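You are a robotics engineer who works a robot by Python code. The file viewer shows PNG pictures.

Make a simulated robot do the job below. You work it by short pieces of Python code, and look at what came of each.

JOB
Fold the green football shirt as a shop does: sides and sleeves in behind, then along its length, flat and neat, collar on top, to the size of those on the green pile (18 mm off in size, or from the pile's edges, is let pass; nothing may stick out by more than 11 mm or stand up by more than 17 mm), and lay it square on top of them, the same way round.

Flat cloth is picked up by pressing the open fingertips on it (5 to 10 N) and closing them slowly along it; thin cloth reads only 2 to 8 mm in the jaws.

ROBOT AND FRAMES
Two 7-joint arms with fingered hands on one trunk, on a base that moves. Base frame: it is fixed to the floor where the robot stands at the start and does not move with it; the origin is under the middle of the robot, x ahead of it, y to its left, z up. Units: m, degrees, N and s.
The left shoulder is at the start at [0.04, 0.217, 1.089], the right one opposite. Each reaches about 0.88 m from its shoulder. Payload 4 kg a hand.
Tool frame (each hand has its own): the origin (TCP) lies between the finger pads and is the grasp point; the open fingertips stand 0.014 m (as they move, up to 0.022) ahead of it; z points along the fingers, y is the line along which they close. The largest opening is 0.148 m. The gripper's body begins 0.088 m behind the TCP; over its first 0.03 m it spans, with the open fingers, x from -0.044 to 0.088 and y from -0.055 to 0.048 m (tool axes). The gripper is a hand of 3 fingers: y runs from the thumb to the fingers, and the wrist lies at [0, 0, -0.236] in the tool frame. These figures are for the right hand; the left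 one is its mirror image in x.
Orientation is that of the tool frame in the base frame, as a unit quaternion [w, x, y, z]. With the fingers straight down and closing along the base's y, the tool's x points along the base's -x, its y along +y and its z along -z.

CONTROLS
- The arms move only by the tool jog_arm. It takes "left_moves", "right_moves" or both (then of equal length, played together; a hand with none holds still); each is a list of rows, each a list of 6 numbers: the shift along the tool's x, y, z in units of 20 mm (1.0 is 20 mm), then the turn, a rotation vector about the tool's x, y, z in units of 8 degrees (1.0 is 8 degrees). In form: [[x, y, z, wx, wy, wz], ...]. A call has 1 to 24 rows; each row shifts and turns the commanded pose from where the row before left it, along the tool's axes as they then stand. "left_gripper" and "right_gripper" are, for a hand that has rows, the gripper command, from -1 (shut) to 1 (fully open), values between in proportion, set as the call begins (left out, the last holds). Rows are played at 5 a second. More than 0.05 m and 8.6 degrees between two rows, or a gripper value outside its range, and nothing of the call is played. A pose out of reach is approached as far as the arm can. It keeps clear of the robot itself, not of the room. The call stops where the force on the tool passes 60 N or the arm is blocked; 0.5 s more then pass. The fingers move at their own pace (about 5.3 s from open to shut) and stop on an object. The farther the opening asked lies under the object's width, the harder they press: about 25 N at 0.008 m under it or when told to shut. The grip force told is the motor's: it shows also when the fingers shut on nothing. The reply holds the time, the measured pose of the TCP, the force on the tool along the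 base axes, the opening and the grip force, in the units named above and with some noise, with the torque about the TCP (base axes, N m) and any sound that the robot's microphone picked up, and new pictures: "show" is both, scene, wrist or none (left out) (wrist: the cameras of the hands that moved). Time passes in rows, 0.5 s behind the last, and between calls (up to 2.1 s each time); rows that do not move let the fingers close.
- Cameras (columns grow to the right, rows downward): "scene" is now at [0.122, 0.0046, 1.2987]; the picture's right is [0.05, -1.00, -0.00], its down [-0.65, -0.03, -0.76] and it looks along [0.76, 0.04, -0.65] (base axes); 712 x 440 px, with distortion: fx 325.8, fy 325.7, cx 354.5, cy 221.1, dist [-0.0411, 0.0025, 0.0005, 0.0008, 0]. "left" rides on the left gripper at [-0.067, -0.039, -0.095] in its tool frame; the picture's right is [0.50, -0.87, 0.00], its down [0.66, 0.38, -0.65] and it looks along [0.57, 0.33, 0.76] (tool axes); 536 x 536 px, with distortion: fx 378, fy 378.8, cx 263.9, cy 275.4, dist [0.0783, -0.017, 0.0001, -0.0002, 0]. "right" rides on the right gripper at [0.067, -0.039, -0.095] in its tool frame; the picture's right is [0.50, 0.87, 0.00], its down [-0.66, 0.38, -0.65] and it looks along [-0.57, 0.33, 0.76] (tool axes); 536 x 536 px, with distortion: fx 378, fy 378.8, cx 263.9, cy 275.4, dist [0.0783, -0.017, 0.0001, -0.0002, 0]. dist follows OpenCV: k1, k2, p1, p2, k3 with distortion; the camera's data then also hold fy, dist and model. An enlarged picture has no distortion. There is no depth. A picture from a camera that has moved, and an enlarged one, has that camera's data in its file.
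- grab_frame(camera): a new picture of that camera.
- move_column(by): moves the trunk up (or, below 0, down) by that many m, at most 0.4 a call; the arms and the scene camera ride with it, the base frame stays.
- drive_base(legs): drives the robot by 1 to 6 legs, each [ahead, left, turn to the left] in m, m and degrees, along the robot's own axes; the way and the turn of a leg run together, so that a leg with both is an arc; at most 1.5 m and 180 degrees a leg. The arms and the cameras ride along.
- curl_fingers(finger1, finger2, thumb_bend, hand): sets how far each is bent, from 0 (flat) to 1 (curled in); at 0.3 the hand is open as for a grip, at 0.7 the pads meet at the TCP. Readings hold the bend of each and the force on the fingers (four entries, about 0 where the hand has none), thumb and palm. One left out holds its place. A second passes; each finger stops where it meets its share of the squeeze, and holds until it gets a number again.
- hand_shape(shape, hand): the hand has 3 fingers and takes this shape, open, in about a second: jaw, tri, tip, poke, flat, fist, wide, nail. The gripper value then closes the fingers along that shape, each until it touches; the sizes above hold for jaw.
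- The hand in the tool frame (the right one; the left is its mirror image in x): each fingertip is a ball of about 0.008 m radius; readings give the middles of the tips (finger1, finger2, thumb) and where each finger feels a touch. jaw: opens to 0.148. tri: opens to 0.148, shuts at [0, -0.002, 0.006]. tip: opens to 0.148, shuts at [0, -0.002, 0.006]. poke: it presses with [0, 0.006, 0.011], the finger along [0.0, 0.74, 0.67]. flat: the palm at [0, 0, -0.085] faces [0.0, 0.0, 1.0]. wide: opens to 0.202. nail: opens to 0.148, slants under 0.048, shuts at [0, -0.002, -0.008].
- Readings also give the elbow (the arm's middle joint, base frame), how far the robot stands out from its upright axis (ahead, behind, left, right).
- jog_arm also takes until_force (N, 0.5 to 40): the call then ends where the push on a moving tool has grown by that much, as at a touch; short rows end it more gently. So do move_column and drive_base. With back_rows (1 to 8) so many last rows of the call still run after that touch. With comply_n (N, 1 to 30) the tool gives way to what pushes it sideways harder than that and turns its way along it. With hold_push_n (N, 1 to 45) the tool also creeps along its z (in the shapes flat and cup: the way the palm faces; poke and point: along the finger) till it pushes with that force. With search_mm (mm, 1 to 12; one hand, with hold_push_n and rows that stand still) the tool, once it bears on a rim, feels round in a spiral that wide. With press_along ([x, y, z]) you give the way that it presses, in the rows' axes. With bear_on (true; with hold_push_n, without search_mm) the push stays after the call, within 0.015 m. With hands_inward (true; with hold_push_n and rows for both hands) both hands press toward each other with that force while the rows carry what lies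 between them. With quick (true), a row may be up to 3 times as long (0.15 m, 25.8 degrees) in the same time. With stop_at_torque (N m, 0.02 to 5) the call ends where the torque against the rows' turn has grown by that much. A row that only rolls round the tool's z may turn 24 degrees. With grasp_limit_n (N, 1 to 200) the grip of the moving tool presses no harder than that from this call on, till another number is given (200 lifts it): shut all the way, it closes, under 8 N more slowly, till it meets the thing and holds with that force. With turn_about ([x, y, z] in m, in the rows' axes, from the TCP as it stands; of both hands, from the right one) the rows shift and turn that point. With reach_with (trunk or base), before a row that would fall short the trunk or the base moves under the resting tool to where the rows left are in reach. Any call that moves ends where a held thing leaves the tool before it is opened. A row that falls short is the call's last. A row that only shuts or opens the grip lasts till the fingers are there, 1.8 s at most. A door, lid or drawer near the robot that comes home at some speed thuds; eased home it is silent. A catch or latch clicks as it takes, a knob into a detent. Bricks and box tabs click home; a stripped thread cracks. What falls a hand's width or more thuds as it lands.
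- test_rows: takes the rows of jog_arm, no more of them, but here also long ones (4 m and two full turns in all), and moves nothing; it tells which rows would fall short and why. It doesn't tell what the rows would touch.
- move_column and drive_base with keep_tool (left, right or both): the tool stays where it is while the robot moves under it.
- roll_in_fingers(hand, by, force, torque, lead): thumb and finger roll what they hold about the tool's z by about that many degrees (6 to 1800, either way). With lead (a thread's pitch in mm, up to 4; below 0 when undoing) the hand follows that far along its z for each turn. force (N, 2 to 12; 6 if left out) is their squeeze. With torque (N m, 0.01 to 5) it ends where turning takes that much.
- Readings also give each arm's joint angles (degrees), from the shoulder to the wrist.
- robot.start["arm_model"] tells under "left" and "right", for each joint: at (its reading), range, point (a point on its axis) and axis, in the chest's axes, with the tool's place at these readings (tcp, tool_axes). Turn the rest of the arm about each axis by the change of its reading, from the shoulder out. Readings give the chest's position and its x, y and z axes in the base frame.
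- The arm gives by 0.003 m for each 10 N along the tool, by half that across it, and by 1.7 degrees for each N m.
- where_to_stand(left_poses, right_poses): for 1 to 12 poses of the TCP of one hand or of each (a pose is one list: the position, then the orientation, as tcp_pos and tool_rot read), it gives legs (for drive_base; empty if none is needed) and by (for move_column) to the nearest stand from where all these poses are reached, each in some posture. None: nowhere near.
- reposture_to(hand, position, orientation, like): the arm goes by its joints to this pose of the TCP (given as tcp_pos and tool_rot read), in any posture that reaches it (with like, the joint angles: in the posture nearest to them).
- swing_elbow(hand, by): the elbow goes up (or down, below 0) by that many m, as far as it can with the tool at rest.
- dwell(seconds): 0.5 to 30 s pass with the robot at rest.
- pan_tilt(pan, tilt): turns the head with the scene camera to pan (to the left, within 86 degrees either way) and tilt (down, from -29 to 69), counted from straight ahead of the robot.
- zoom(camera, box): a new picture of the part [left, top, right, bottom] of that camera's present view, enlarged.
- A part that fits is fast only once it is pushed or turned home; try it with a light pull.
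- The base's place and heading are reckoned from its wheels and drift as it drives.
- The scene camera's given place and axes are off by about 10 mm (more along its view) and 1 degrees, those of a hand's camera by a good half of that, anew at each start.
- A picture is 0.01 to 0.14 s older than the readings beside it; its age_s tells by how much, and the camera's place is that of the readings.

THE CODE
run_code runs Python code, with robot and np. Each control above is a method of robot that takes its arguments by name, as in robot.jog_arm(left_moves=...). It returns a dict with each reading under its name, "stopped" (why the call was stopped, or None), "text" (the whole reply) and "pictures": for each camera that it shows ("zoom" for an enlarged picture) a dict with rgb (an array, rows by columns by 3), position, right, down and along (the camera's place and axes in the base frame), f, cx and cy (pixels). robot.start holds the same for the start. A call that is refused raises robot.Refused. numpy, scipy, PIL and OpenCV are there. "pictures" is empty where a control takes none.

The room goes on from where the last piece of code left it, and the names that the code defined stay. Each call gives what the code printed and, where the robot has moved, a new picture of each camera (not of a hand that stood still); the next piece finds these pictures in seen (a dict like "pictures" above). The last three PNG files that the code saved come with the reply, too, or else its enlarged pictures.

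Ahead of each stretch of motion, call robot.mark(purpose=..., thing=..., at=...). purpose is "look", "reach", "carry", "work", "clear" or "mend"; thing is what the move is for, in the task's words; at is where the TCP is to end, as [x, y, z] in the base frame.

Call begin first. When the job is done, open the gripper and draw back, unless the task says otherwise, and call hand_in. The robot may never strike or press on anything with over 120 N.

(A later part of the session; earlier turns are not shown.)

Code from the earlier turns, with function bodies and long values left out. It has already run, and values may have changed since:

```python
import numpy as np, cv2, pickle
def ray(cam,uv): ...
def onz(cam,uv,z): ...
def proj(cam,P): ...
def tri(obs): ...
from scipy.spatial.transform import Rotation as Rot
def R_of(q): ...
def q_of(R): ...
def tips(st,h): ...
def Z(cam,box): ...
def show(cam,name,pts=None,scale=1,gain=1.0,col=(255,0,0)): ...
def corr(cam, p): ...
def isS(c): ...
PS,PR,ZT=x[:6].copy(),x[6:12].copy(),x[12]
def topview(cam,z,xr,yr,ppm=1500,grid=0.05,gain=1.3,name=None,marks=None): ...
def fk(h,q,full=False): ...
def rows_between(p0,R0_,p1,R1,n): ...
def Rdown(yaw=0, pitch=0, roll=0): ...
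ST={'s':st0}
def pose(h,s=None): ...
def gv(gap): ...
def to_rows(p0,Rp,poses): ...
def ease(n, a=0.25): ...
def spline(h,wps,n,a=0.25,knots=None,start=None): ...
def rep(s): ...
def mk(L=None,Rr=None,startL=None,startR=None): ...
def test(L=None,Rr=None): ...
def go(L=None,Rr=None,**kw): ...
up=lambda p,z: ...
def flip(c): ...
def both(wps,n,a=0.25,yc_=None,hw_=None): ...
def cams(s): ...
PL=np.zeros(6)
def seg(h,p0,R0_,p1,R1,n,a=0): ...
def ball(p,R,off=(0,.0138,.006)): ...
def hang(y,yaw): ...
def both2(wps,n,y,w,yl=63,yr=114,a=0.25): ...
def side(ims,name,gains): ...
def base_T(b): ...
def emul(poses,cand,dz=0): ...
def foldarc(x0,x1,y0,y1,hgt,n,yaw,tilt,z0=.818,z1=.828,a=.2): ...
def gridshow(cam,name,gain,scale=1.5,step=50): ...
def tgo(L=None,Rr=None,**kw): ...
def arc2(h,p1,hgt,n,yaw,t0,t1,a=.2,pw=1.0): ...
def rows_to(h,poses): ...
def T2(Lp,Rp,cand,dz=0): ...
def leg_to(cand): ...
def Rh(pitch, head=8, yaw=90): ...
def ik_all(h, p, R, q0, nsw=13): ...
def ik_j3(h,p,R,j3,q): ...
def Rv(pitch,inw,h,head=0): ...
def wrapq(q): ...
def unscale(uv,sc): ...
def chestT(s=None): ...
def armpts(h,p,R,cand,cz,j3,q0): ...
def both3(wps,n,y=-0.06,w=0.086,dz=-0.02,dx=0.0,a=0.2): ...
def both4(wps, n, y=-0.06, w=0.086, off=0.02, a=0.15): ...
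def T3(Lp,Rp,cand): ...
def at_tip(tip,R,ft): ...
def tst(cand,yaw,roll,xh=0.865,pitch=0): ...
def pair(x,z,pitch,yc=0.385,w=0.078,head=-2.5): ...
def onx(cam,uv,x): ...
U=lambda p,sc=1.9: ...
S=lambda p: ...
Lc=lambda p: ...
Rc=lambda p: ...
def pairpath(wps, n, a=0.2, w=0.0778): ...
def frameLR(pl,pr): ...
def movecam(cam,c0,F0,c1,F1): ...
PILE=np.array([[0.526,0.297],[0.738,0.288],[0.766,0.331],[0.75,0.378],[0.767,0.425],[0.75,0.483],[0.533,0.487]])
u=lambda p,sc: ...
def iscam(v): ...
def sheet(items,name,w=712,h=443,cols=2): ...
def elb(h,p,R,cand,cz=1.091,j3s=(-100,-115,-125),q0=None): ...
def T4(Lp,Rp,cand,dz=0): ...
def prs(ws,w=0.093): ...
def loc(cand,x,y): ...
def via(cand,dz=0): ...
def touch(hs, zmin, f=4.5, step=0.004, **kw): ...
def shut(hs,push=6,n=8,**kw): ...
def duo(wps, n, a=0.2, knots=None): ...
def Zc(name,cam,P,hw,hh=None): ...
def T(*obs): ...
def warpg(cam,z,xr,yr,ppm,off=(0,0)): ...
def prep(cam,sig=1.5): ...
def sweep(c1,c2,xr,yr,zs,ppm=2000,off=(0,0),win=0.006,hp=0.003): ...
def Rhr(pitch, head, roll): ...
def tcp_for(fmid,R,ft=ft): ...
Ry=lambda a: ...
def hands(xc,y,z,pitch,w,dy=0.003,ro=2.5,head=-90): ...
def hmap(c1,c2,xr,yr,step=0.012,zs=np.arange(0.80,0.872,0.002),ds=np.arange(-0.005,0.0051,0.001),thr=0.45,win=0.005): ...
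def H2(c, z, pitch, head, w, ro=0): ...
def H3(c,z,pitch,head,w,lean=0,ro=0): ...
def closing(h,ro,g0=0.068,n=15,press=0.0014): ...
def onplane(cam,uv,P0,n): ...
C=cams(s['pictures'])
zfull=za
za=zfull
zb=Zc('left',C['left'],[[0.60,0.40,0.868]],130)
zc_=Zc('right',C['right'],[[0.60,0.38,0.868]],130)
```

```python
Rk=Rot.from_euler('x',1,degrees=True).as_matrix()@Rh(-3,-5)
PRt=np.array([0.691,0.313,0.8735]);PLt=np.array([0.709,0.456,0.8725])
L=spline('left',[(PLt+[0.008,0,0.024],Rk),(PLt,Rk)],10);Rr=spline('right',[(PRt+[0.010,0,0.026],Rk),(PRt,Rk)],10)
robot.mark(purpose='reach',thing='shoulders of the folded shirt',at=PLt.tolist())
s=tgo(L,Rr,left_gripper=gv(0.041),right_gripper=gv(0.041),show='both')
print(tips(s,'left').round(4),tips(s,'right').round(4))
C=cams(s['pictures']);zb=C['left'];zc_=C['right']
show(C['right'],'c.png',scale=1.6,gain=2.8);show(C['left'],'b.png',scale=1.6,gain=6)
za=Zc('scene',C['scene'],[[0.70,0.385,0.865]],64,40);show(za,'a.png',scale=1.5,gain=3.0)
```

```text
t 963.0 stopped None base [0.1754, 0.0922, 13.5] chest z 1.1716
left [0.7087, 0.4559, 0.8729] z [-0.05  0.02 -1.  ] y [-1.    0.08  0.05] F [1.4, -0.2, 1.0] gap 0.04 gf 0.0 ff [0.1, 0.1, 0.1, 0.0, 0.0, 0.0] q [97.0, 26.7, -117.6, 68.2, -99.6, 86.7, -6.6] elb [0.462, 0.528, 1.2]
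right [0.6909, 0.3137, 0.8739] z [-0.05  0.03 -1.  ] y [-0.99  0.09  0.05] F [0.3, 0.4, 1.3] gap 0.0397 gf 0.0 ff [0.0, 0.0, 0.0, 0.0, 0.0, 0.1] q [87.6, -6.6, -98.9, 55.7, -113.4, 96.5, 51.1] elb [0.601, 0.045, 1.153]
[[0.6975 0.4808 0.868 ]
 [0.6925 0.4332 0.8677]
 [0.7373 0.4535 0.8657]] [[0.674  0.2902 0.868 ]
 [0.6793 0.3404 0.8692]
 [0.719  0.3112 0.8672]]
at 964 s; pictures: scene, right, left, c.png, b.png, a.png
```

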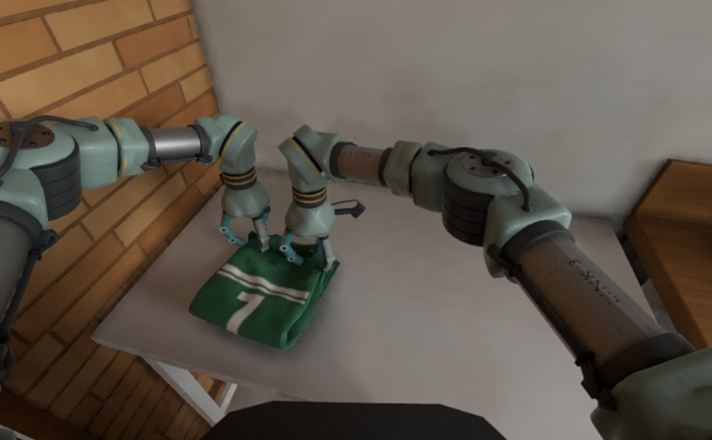

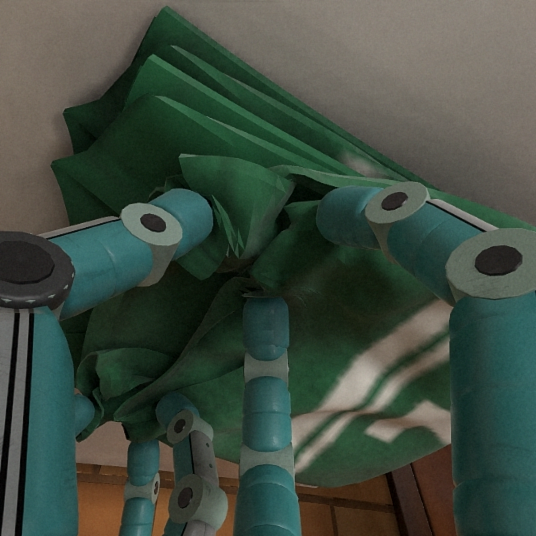

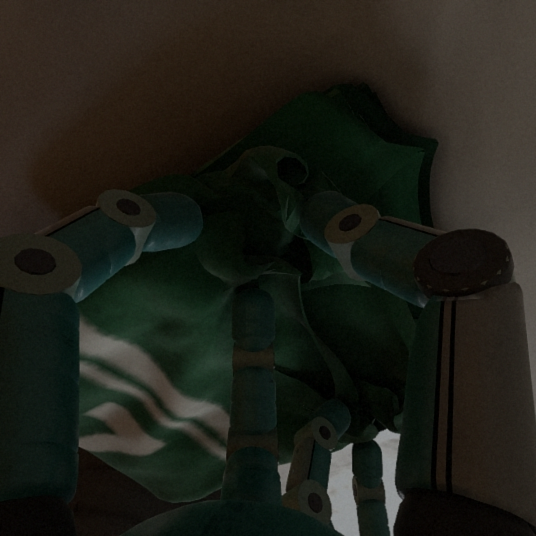

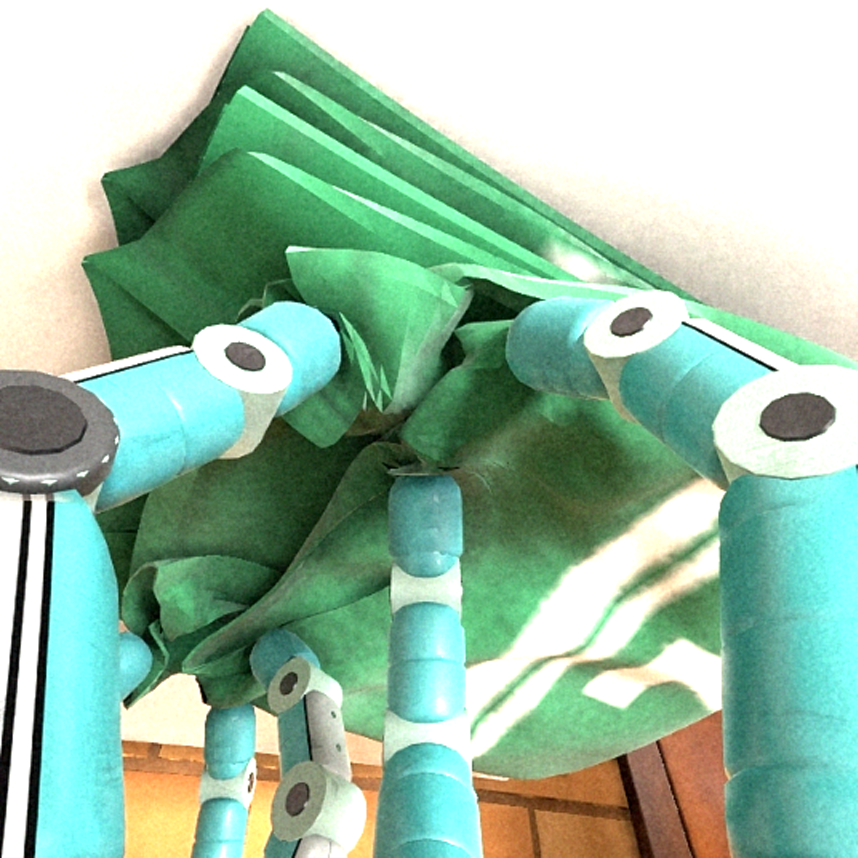

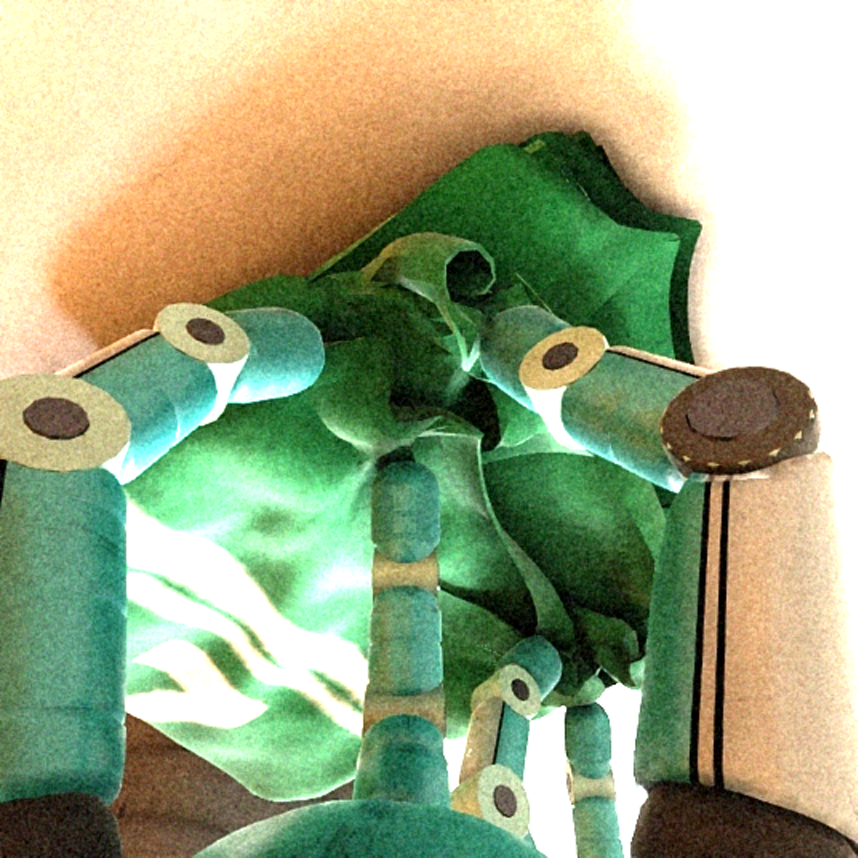

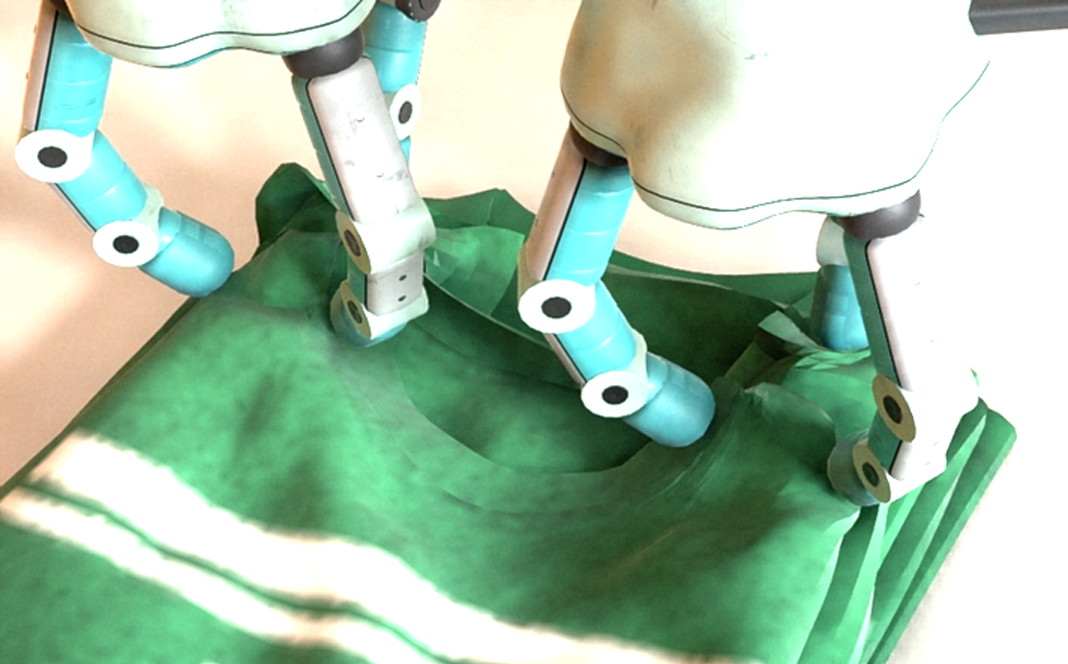

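```python
Rk=Rot.from_euler('x',1,degrees=True).as_matrix()@Rh(-10,-5)
PRt=np.array([0.6875,0.313,0.871]);PLt=np.array([0.7065,0.455,0.870])
pl,Rl=pose('left');pr,Rr_=pose('right')
L=spline('left',[(pl+[0.003,0,0.016],Rl),(PLt+[0.002,0,0.017],Rk),(PLt,Rk)],9,a=0.1);Rr=spline('right',[(pr+[0.003,0,0.016],Rr_),(PRt+[0.002,0,0.018],Rk),(PRt,Rk)],9,a=0.1)
s=tgo(L,Rr,left_gripper=gv(0.027),right_gripper=gv(0.027),show='both')
print(tips(s,'left').round(4),tips(s,'right').round(4))
C=cams(s['pictures'])
zc_=corr(Z('right',[150,130,390,370]),PR);show(zc_,'c.png',scale=1.6,gain=3.0)
zb=corr(Z('left',[140,120,380,360]),PL);show(zb,'b.png',scale=1.6,gain=7)
za=Zc('scene',C['scene'],[[0.70,0.385,0.865]],64,40);show(za,'a.png',scale=1.5,gain=3.0)
```

```text
t 964.9 stopped stopped in row 4 (left hand): the held thing left the tool; the commanded pose is now the measured one base [0.1754, 0.0922, 13.5] chest z 1.1716
left [0.7117, 0.4553, 0.8879] z [-0.09  0.03 -1.  ] y [-0.99  0.09  0.09] F [0.8, 0.1, 0.2] gap 0.0259 gf 0.1 ff [0.0, 0.0, 0.1, 0.0, 0.1, 0.0] q [98.3, 24.5, -118.6, 64.4, -98.2, 91.1, -10.8] elb [0.469, 0.517, 1.208]
right [0.6933, 0.3131, 0.889] z [-0.09  0.03 -1.  ] y [-0.99  0.09  0.09] F [-0.6, 0.9, 0.0] gap 0.0265 gf 0.0 ff [0.0, 0.1, 0.1, 0.0, 0.0, 0.0] q [88.9, -7.3, -98.6, 52.3, -111.0, 99.3, 47.0] elb [0.599, 0.049, 1.161]
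[[0.7031 0.4741 0.883 ]
 [0.6991 0.4382 0.8833]
 [0.732  0.4533 0.8798]] [[0.6835 0.2991 0.8844]
 [0.6851 0.3299 0.8857]
 [0.7131 0.3114 0.8818]]
at 966 s; pictures: scene, right, left, c.png, b.png, a.png
```

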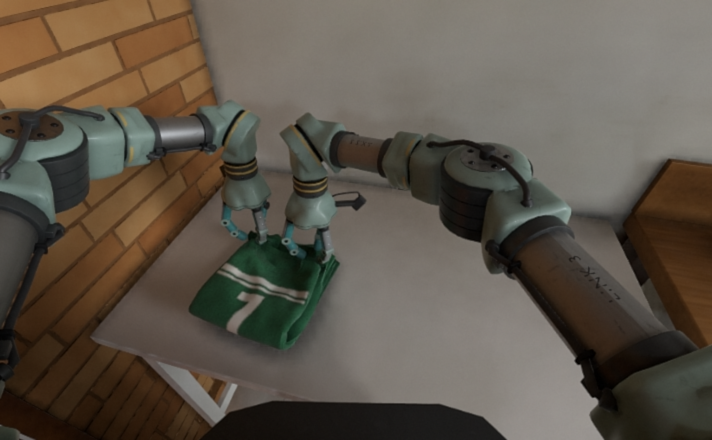

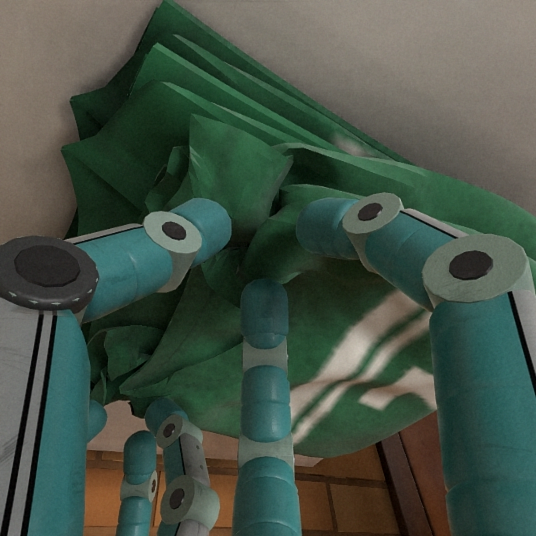

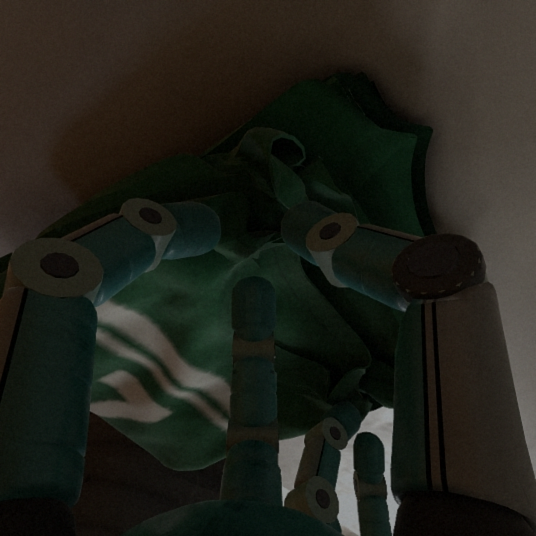

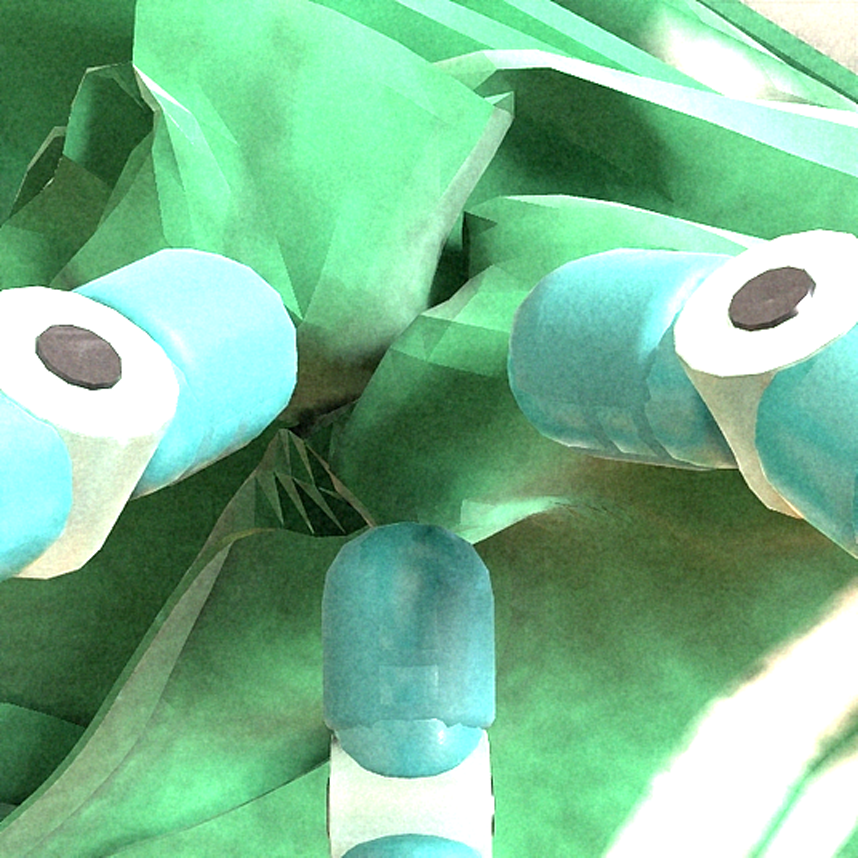

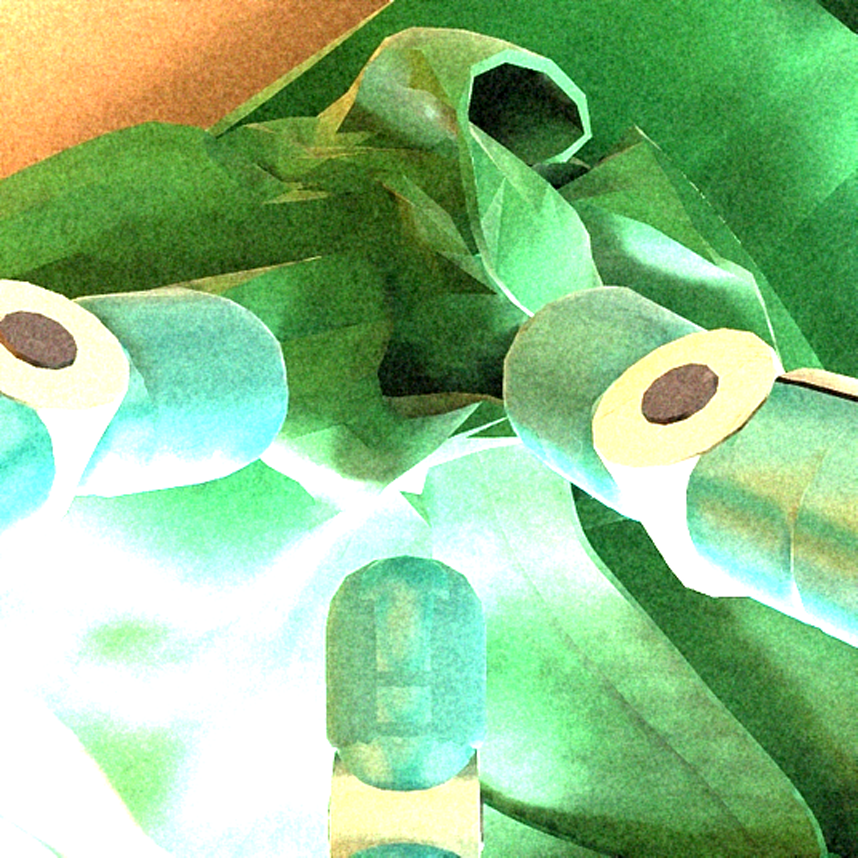

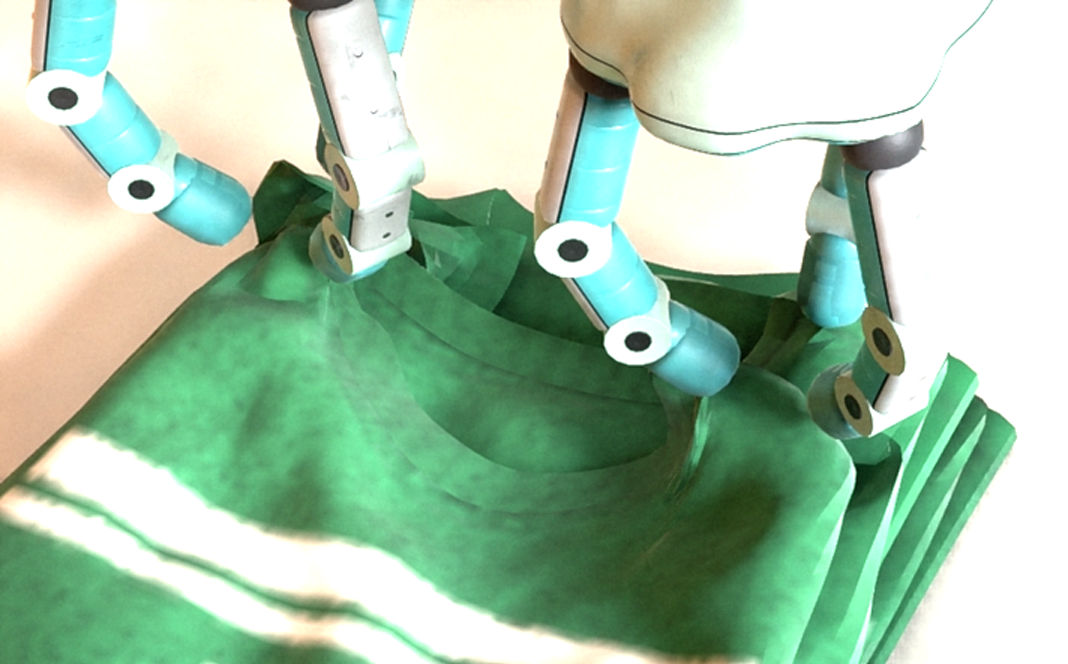

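```python
for z in (0.858,0.866,0.874):
    print(z,'R tip,seam,corner',onz(zc_,u([(285,430),(390,350),(468,215),(512,95)],1.6),z)[:,:2].round(3).tolist(),'L',onz(zb,u([(530,430),(480,403),(385,385),(385,270)],1.6),z)[:,:2].round(3).tolist())
T(('a',(855,480)),('c',(540,197)))
T(('a',(890,458)),('c',(512,95)))
T(('a',(255,250)),('b',(340,255)))
T(('a',(497,315)),('b',(590,545)))
```

```text
0.858 R tip,seam,corner [[0.697, 0.335], [0.69, 0.32], [0.689, 0.301], [0.691, 0.287]] L [[0.71, 0.441], [0.707, 0.447], [0.7, 0.455], [0.708, 0.466]]
0.866 R tip,seam,corner [[0.699, 0.329], [0.693, 0.315], [0.692, 0.297], [0.694, 0.284]] L [[0.714, 0.446], [0.711, 0.452], [0.704, 0.459], [0.712, 0.47]]
0.874 R tip,seam,corner [[0.702, 0.322], [0.696, 0.309], [0.695, 0.293], [0.697, 0.281]] L [[0.717, 0.451], [0.715, 0.456], [0.708, 0.463], [0.716, 0.473]]
(('a', (855, 480)), ('c', (540, 197))) [0.6819 0.2962 0.8546] [[-3.6, -2.2], [4.5, -8.8]]
(('a', (890, 458)), ('c', (512, 95))) [0.6901 0.2885 0.8549] [[-0.4, -0.3], [0.6, -1.3]]
(('a', (255, 250)), ('b', (340, 255))) [0.7082 0.4725 0.8637] [[-0.0, 0.0], [0.4, 0.1]]
(('a', (497, 315)), ('b', (590, 545))) [0.7075 0.4112 0.8504] [[-15.8, 8.9], [32.9, 10.3]]
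at 966 s; pictures: none, as the robot has not moved
```

```python
Rk=Rot.from_euler('x',1,degrees=True).as_matrix()@Rh(-9,-5)
th=lambda g:np.array([0,-(0.008+0.5*g),0.006])
TR=np.array([0.7035,0.315,0.8605]);TL=np.array([0.7195,0.455,0.8605])
PRt=TR-Rk@th(0.034);PLt=TL-Rk@th(0.034);print(PRt,PLt)
L=spline('left',[(PLt+[0.002,0,0.018],Rk),(PLt,Rk)],7,a=0.15);Rr=spline('right',[(PRt+[0.002,0,0.018],Rk),(PRt,Rk)],7,a=0.15)
s=tgo(L,Rr,left_gripper=gv(0.035),right_gripper=gv(0.035),show='both')
print(tips(s,'left').round(4),tips(s,'right').round(4))
C=cams(s['pictures'])
zc_=corr(Z('right',[150,130,390,370]),PR);show(zc_,'c.png',scale=1.6,gain=3.0)
zb=corr(Z('left',[140,120,380,360]),PL);show(zb,'b.png',scale=1.6,gain=6)
za=Zc('scene',C['scene'],[[0.70,0.385,0.865]],64,40);show(za,'a.png',scale=1.5,gain=3.0)
```

```text
[0.6798 0.3169 0.8704] [0.6958 0.4569 0.8704]
t 967.7 stopped None base [0.1754, 0.0922, 13.5] chest z 1.1716
left [0.6957, 0.4565, 0.8709] z [-0.16  0.03 -0.99] y [-0.98  0.08  0.16] F [1.5, -0.1, 1.2] gap 0.0351 gf 0.0 ff [0.0, 0.0, 0.0, 0.0, 0.0, 0.0] q [96.8, 24.2, -119.8, 63.9, -97.8, 92.9, -12.0] elb [0.471, 0.515, 1.198]
right [0.6795, 0.3172, 0.871] z [-0.16  0.03 -0.99] y [-0.98  0.09  0.16] F [-1.1, 0.4, 1.0] gap 0.0348 gf 0.0 ff [0.1, 0.1, 0.0, 0.0, 0.0, 0.0] q [86.5, -8.7, -98.4, 49.0, -109.2, 99.8, 44.5] elb [0.594, 0.057, 1.146]
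[[0.6833 0.4799 0.867 ]
 [0.6797 0.4356 0.8677]
 [0.7195 0.4545 0.8607]] [[0.6648 0.2965 0.8668]
 [0.6692 0.3399 0.8672]
 [0.704  0.3156 0.8605]]
at 968 s; pictures: scene, right, left, c.png, b.png, a.png
```

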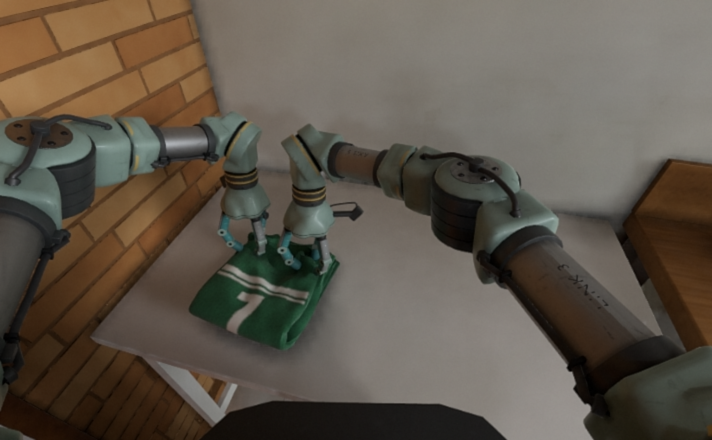

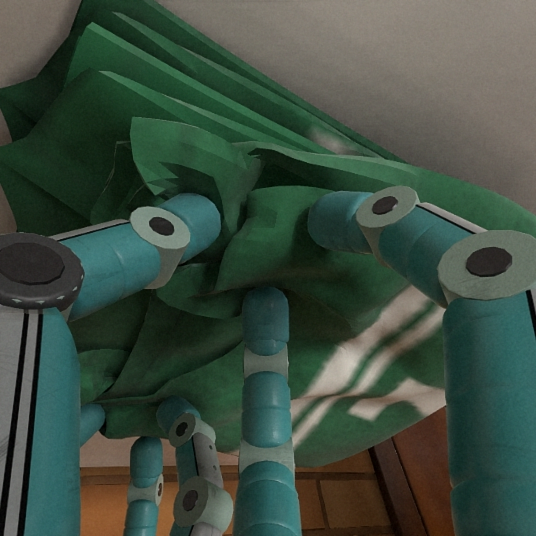

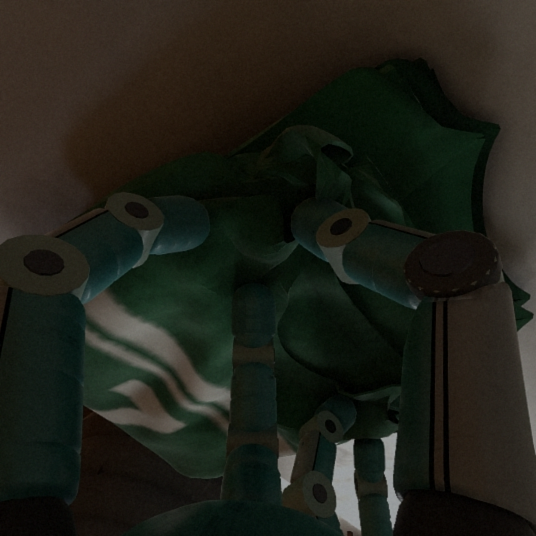

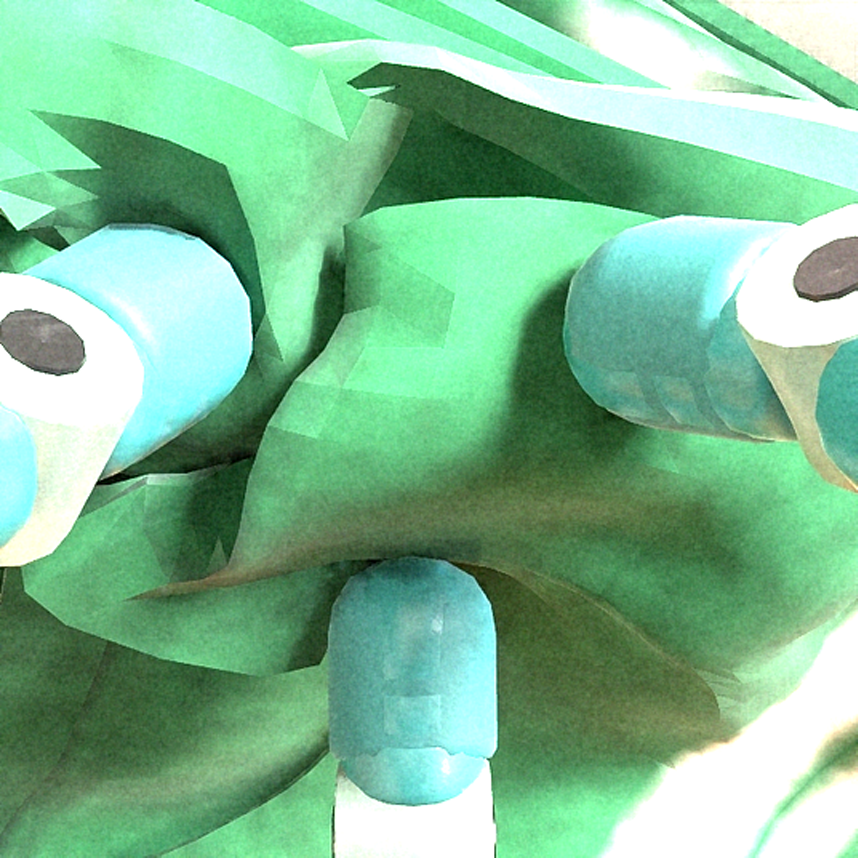

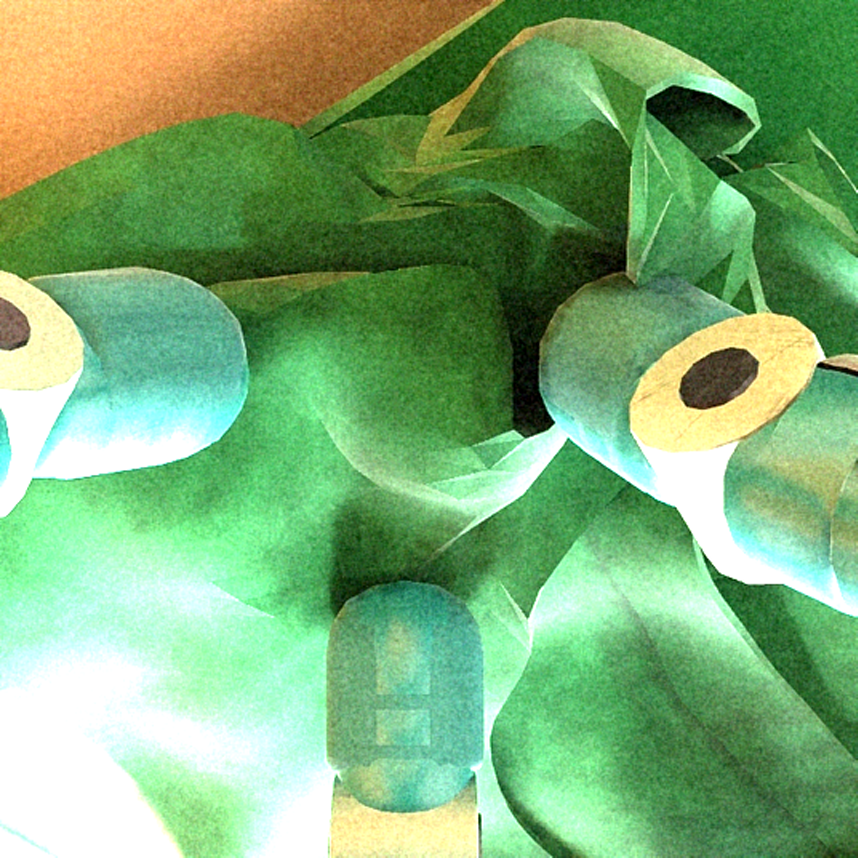

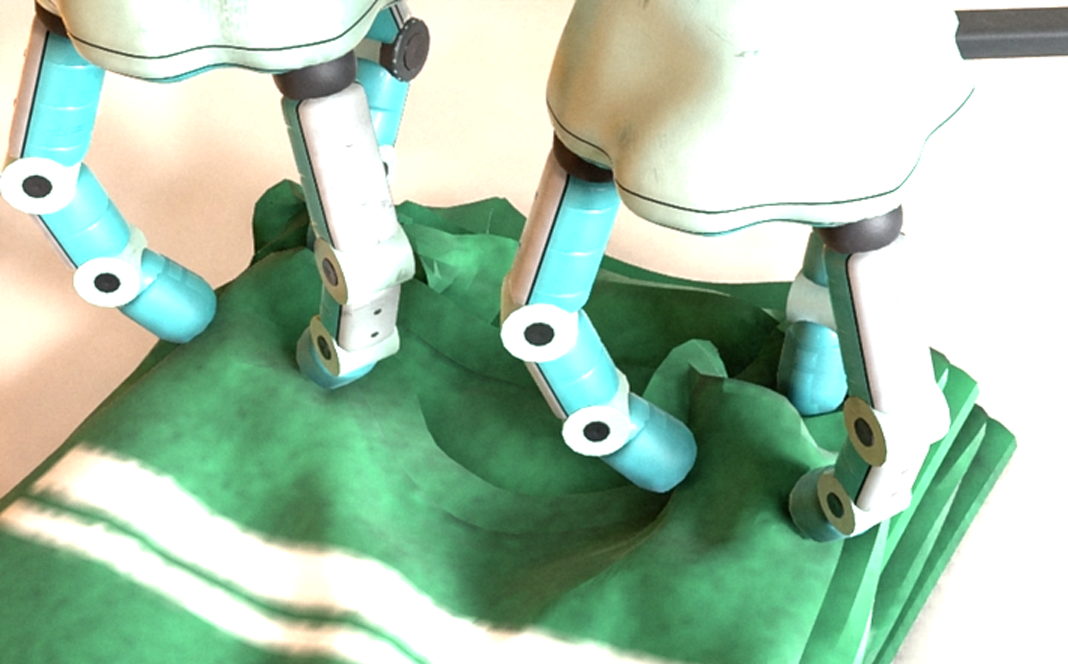

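```python
fw=Rk@np.array([0,-1,0]);fw[2]=0;fw/=np.linalg.norm(fw)
pl,_=pose('left');pr,_=pose('right')
L=[(pl+fw*0.012*min(1,k/6)+[0,0,-0.002*min(1,k/6)],Rk) for k in range(1,10)];Rr=[(pr+fw*0.012*min(1,k/6)+[0,0,-0.002*min(1,k/6)],Rk) for k in range(1,10)]
s=tgo(L,Rr,left_gripper=-1,right_gripper=-1)
robot.mark(purpose='work',thing='shirt: draw the shoulders forward over the hem',at=[0.74,0.453,0.88])
pl,_=pose('left');pr,_=pose('right')
L=spline('left',[(pl+[0.002,0,0.012],Rk),(pl+[0.014,-0.001,0.017],Rk)],6);Rr=spline('right',[(pr+[0.002,0,0.012],Rk),(pr+[0.018,-0.001,0.017],Rk)],6)
s=tgo(L,Rr,show='both')
C=cams(s['pictures'])
show(C['right'],'c.png',scale=1.6,gain=2.8);show(C['left'],'b.png',scale=1.6,gain=6)
za=Zc('scene',C['scene'],[[0.62,0.385,0.85]],104,65)
topview(za,0.868,(0.47,0.79),(0.24,0.54),ppm=2800,grid=0.02,gain=2.6,name='a.png',marks=PILE)
```

```text
t 971.3 stopped None base [0.1754, 0.0922, 13.5] chest z 1.1716
left [0.7072, 0.4558, 0.8692] z [-0.16  0.04 -0.99] y [-0.98  0.09  0.16] F [0.4, 0.2, 1.5] gap 0.0 gf 25.2 ff [0.0, 0.1, 0.0, 0.1, 0.0, 0.0] q [95.9, 21.7, -120.1, 59.0, -97.3, 94.0, -14.8] elb [0.48, 0.502, 1.194]
right [0.6909, 0.3148, 0.869] z [-0.16  0.03 -0.99] y [-0.98  0.08  0.16] F [-1.3, 1.5, 1.6] gap 0.0 gf 25.0 ff [0.1, 0.0, 0.1, 0.0, 0.0, 0.1] q [86.3, -9.2, -98.8, 45.5, -108.8, 99.9, 41.2] elb [0.593, 0.06, 1.145]
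t 973.1 stopped None base [0.1754, 0.0922, 13.5] chest z 1.1716
left [0.7215, 0.4545, 0.8857] z [-0.16  0.02 -0.99] y [-0.98  0.08  0.16] F [0.6, -0.1, 0.9] gap 0.0 gf 25.1 ff [0.0, 0.1, 0.0, 0.0, 0.1, 0.1] q [96.6, 19.4, -120.1, 53.3, -96.0, 97.0, -19.1] elb [0.487, 0.489, 1.198]
right [0.7087, 0.3149, 0.8861] z [-0.16  0.03 -0.99] y [-0.98  0.08  0.16] F [-1.5, 0.5, 0.4] gap 0.0 gf 24.7 ff [0.1, 0.1, 0.1, 0.0, 0.1, 0.1] q [87.9, -11.6, -99.5, 37.6, -107.4, 102.8, 34.3] elb [0.586, 0.073, 1.155]
at 973 s; pictures: scene, right, left, c.png, b.png, a.png
```

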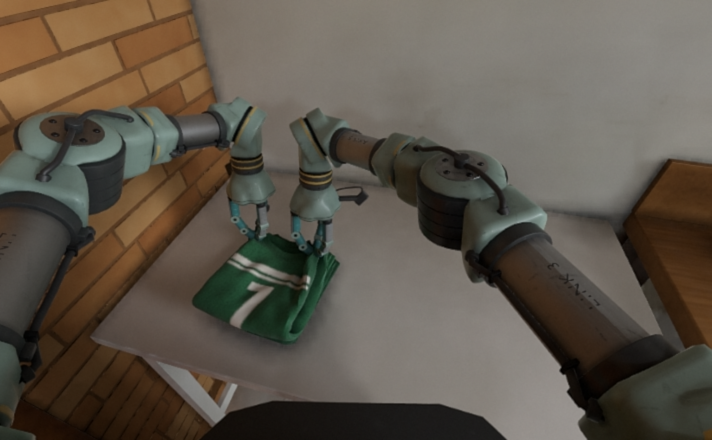

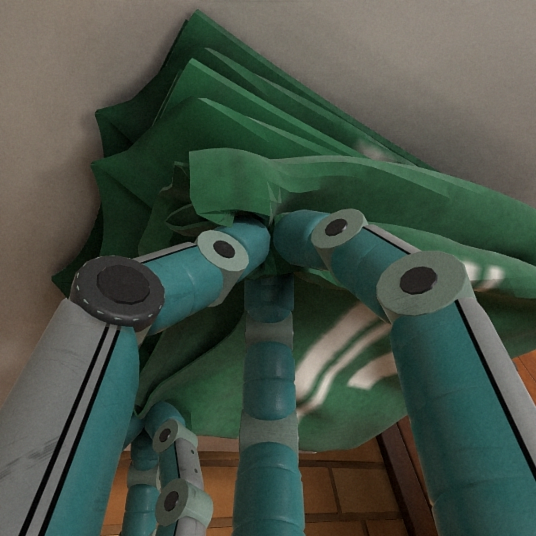

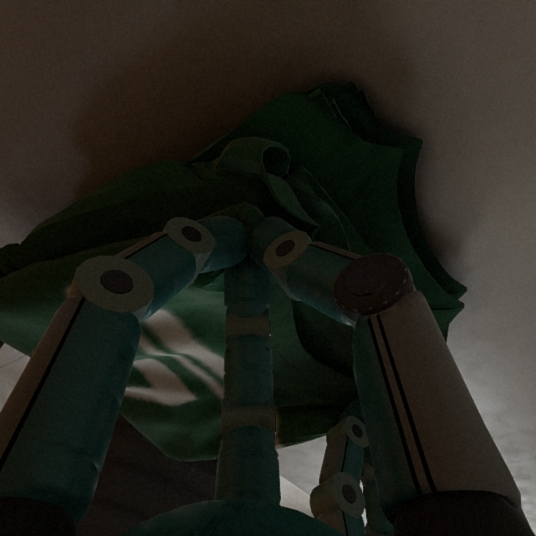

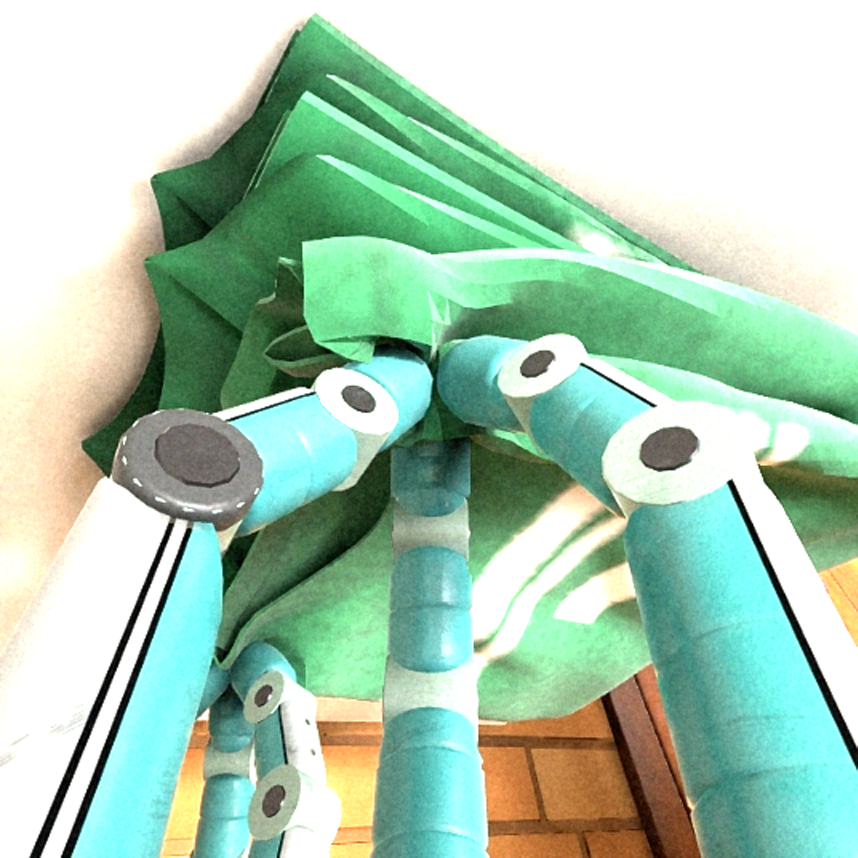

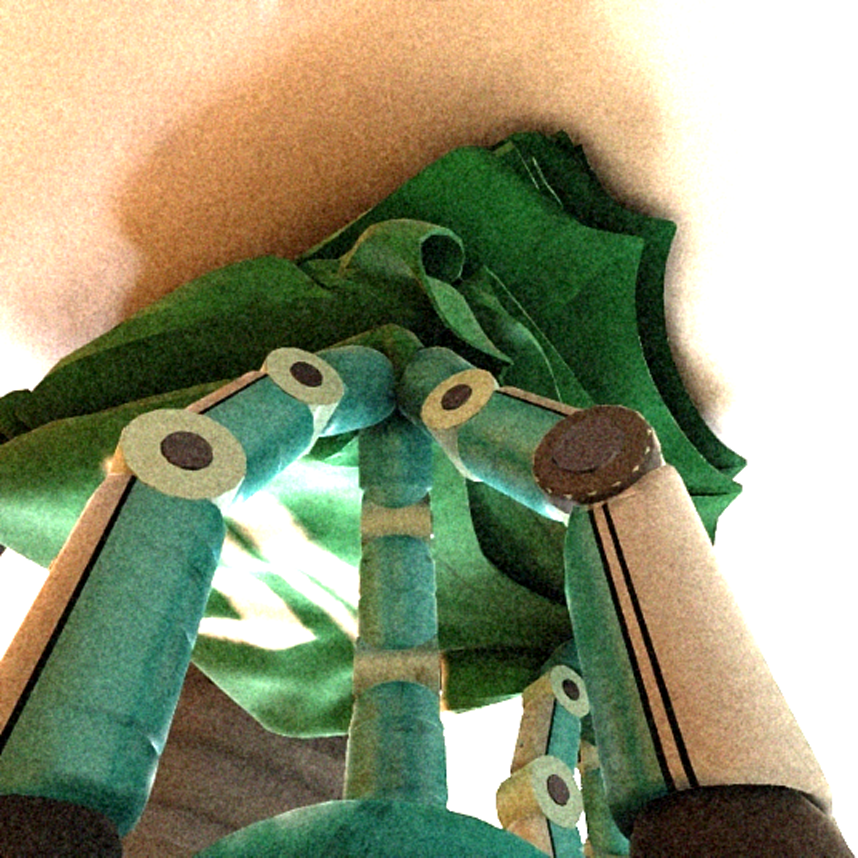

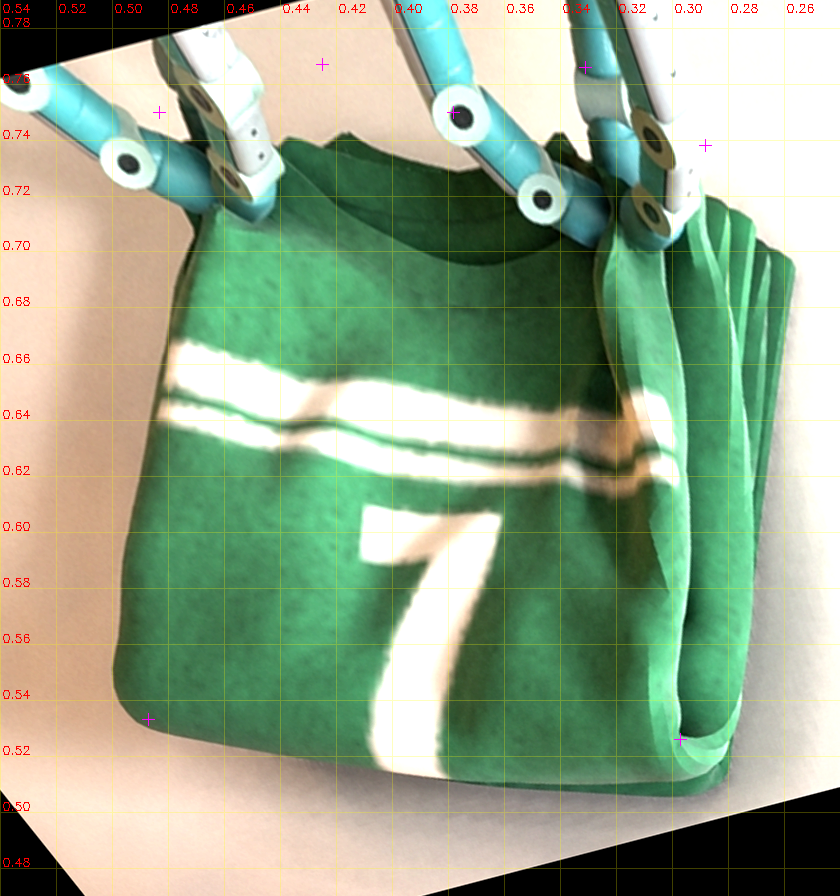

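```python
print(ST['s']['t'])
C={k:corr(robot.grab_frame(camera=k)['pictures'][k],P) for k,P in (('scene',PS),('left',PL),('right',PR))}
zb=C['left'];zc_=C['right']
za=Zc('scene',C['scene'],[[0.63,0.385,0.85]],104,65);show(za,'a.png',scale=1.5,gain=2.8)
for z in (0.855,0.862,0.87):
    print(z,'R hem',onz(zc_,u([(303,242),(310,335),(265,350),(222,400)],1.6),z)[:,:2].round(3).tolist(),'L hem',onz(zb,u([(430,228),(465,255),(510,360),(480,265)],1.6),z)[:,:2].round(3).tolist())
print('pile R shoulder, collar tip',onz(zc_,u([(322,155),(146,260)],1.6),0.84)[:,:2].round(3).tolist(),'L',onz(zb,u([(465,148),(641,238)],1.6),0.84)[:,:2].round(3).tolist())
```

```text
973.1
0.855 R hem [[0.739, 0.3], [0.731, 0.322], [0.739, 0.329], [0.745, 0.348]] L hem [[0.735, 0.478], [0.738, 0.469], [0.733, 0.441], [0.739, 0.466]]
0.862 R hem [[0.74, 0.296], [0.732, 0.317], [0.74, 0.324], [0.746, 0.341]] L hem [[0.737, 0.48], [0.74, 0.472], [0.736, 0.445], [0.742, 0.469]]
0.87 R hem [[0.741, 0.292], [0.734, 0.311], [0.741, 0.318], [0.747, 0.334]] L hem [[0.74, 0.483], [0.743, 0.475], [0.739, 0.45], [0.744, 0.472]]
pile R shoulder, collar tip [[0.738, 0.288], [0.767, 0.325]] L [[0.745, 0.483], [0.768, 0.446]]
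at 973 s; pictures: a.png
```

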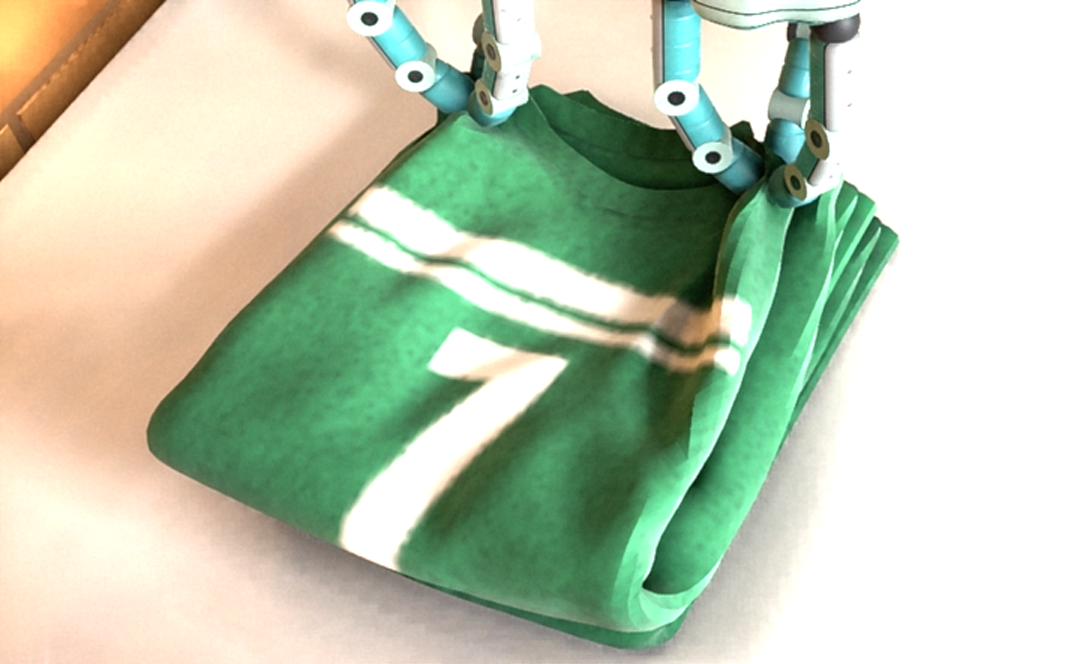

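```python
import inspect
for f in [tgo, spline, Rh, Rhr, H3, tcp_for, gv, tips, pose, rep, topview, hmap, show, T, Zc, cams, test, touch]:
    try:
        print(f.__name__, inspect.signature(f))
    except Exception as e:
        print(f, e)
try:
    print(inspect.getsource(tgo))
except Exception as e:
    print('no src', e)
print(pose('left')); print(pose('right'))
print(PILE)
```

```text
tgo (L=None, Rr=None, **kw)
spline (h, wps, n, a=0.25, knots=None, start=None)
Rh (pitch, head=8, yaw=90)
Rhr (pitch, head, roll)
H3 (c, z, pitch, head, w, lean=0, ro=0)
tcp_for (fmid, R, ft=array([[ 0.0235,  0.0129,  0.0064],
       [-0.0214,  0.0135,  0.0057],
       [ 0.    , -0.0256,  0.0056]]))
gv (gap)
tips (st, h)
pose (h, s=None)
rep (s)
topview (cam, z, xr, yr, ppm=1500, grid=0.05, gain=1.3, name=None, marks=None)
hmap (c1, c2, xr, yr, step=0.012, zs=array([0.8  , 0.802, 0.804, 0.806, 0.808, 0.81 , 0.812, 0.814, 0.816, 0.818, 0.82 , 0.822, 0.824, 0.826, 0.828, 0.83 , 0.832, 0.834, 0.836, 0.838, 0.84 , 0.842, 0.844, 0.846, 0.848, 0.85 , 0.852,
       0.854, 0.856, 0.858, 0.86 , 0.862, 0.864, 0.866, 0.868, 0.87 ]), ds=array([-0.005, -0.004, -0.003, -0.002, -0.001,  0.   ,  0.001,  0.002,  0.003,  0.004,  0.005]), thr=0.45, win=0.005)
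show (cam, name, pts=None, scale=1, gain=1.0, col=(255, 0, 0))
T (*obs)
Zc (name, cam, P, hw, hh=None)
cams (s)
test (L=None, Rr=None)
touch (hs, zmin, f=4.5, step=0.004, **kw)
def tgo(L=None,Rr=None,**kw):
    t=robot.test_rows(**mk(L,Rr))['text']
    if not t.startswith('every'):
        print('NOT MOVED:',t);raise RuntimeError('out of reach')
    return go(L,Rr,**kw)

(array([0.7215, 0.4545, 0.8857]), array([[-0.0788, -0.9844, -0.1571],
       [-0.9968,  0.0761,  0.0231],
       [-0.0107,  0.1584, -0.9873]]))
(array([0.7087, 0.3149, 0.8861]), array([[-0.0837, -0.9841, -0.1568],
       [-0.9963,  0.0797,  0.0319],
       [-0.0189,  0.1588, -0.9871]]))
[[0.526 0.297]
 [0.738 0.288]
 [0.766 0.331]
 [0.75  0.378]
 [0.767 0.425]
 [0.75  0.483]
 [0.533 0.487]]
at 973 s; pictures: none, as the robot has not moved
```

```python
za=Zc('scene',corr(robot.grab_frame(camera='scene')['pictures']['scene'],PS),[[0.64,0.39,0.86]],110,90)
gl=corr(robot.grab_frame(camera='left')['pictures']['left'],PL)
gr=corr(robot.grab_frame(camera='right')['pictures']['right'],PR)
P3=np.c_[PILE,np.full(len(PILE),0.838)]
show(za,'a.png',P3,1.5,2.8)
show(gr,'b.png',P3,1.6,2.6)
show(gl,'c.png',P3,1.6,5)
print(za['position'],gl['position'],gr['position'])
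```

```text
[0.2873 0.1177 1.3802] [0.7804 0.5163 0.9742] [0.7572 0.2395 0.9734]
at 973 s; pictures: a.png, b.png, c.png
```

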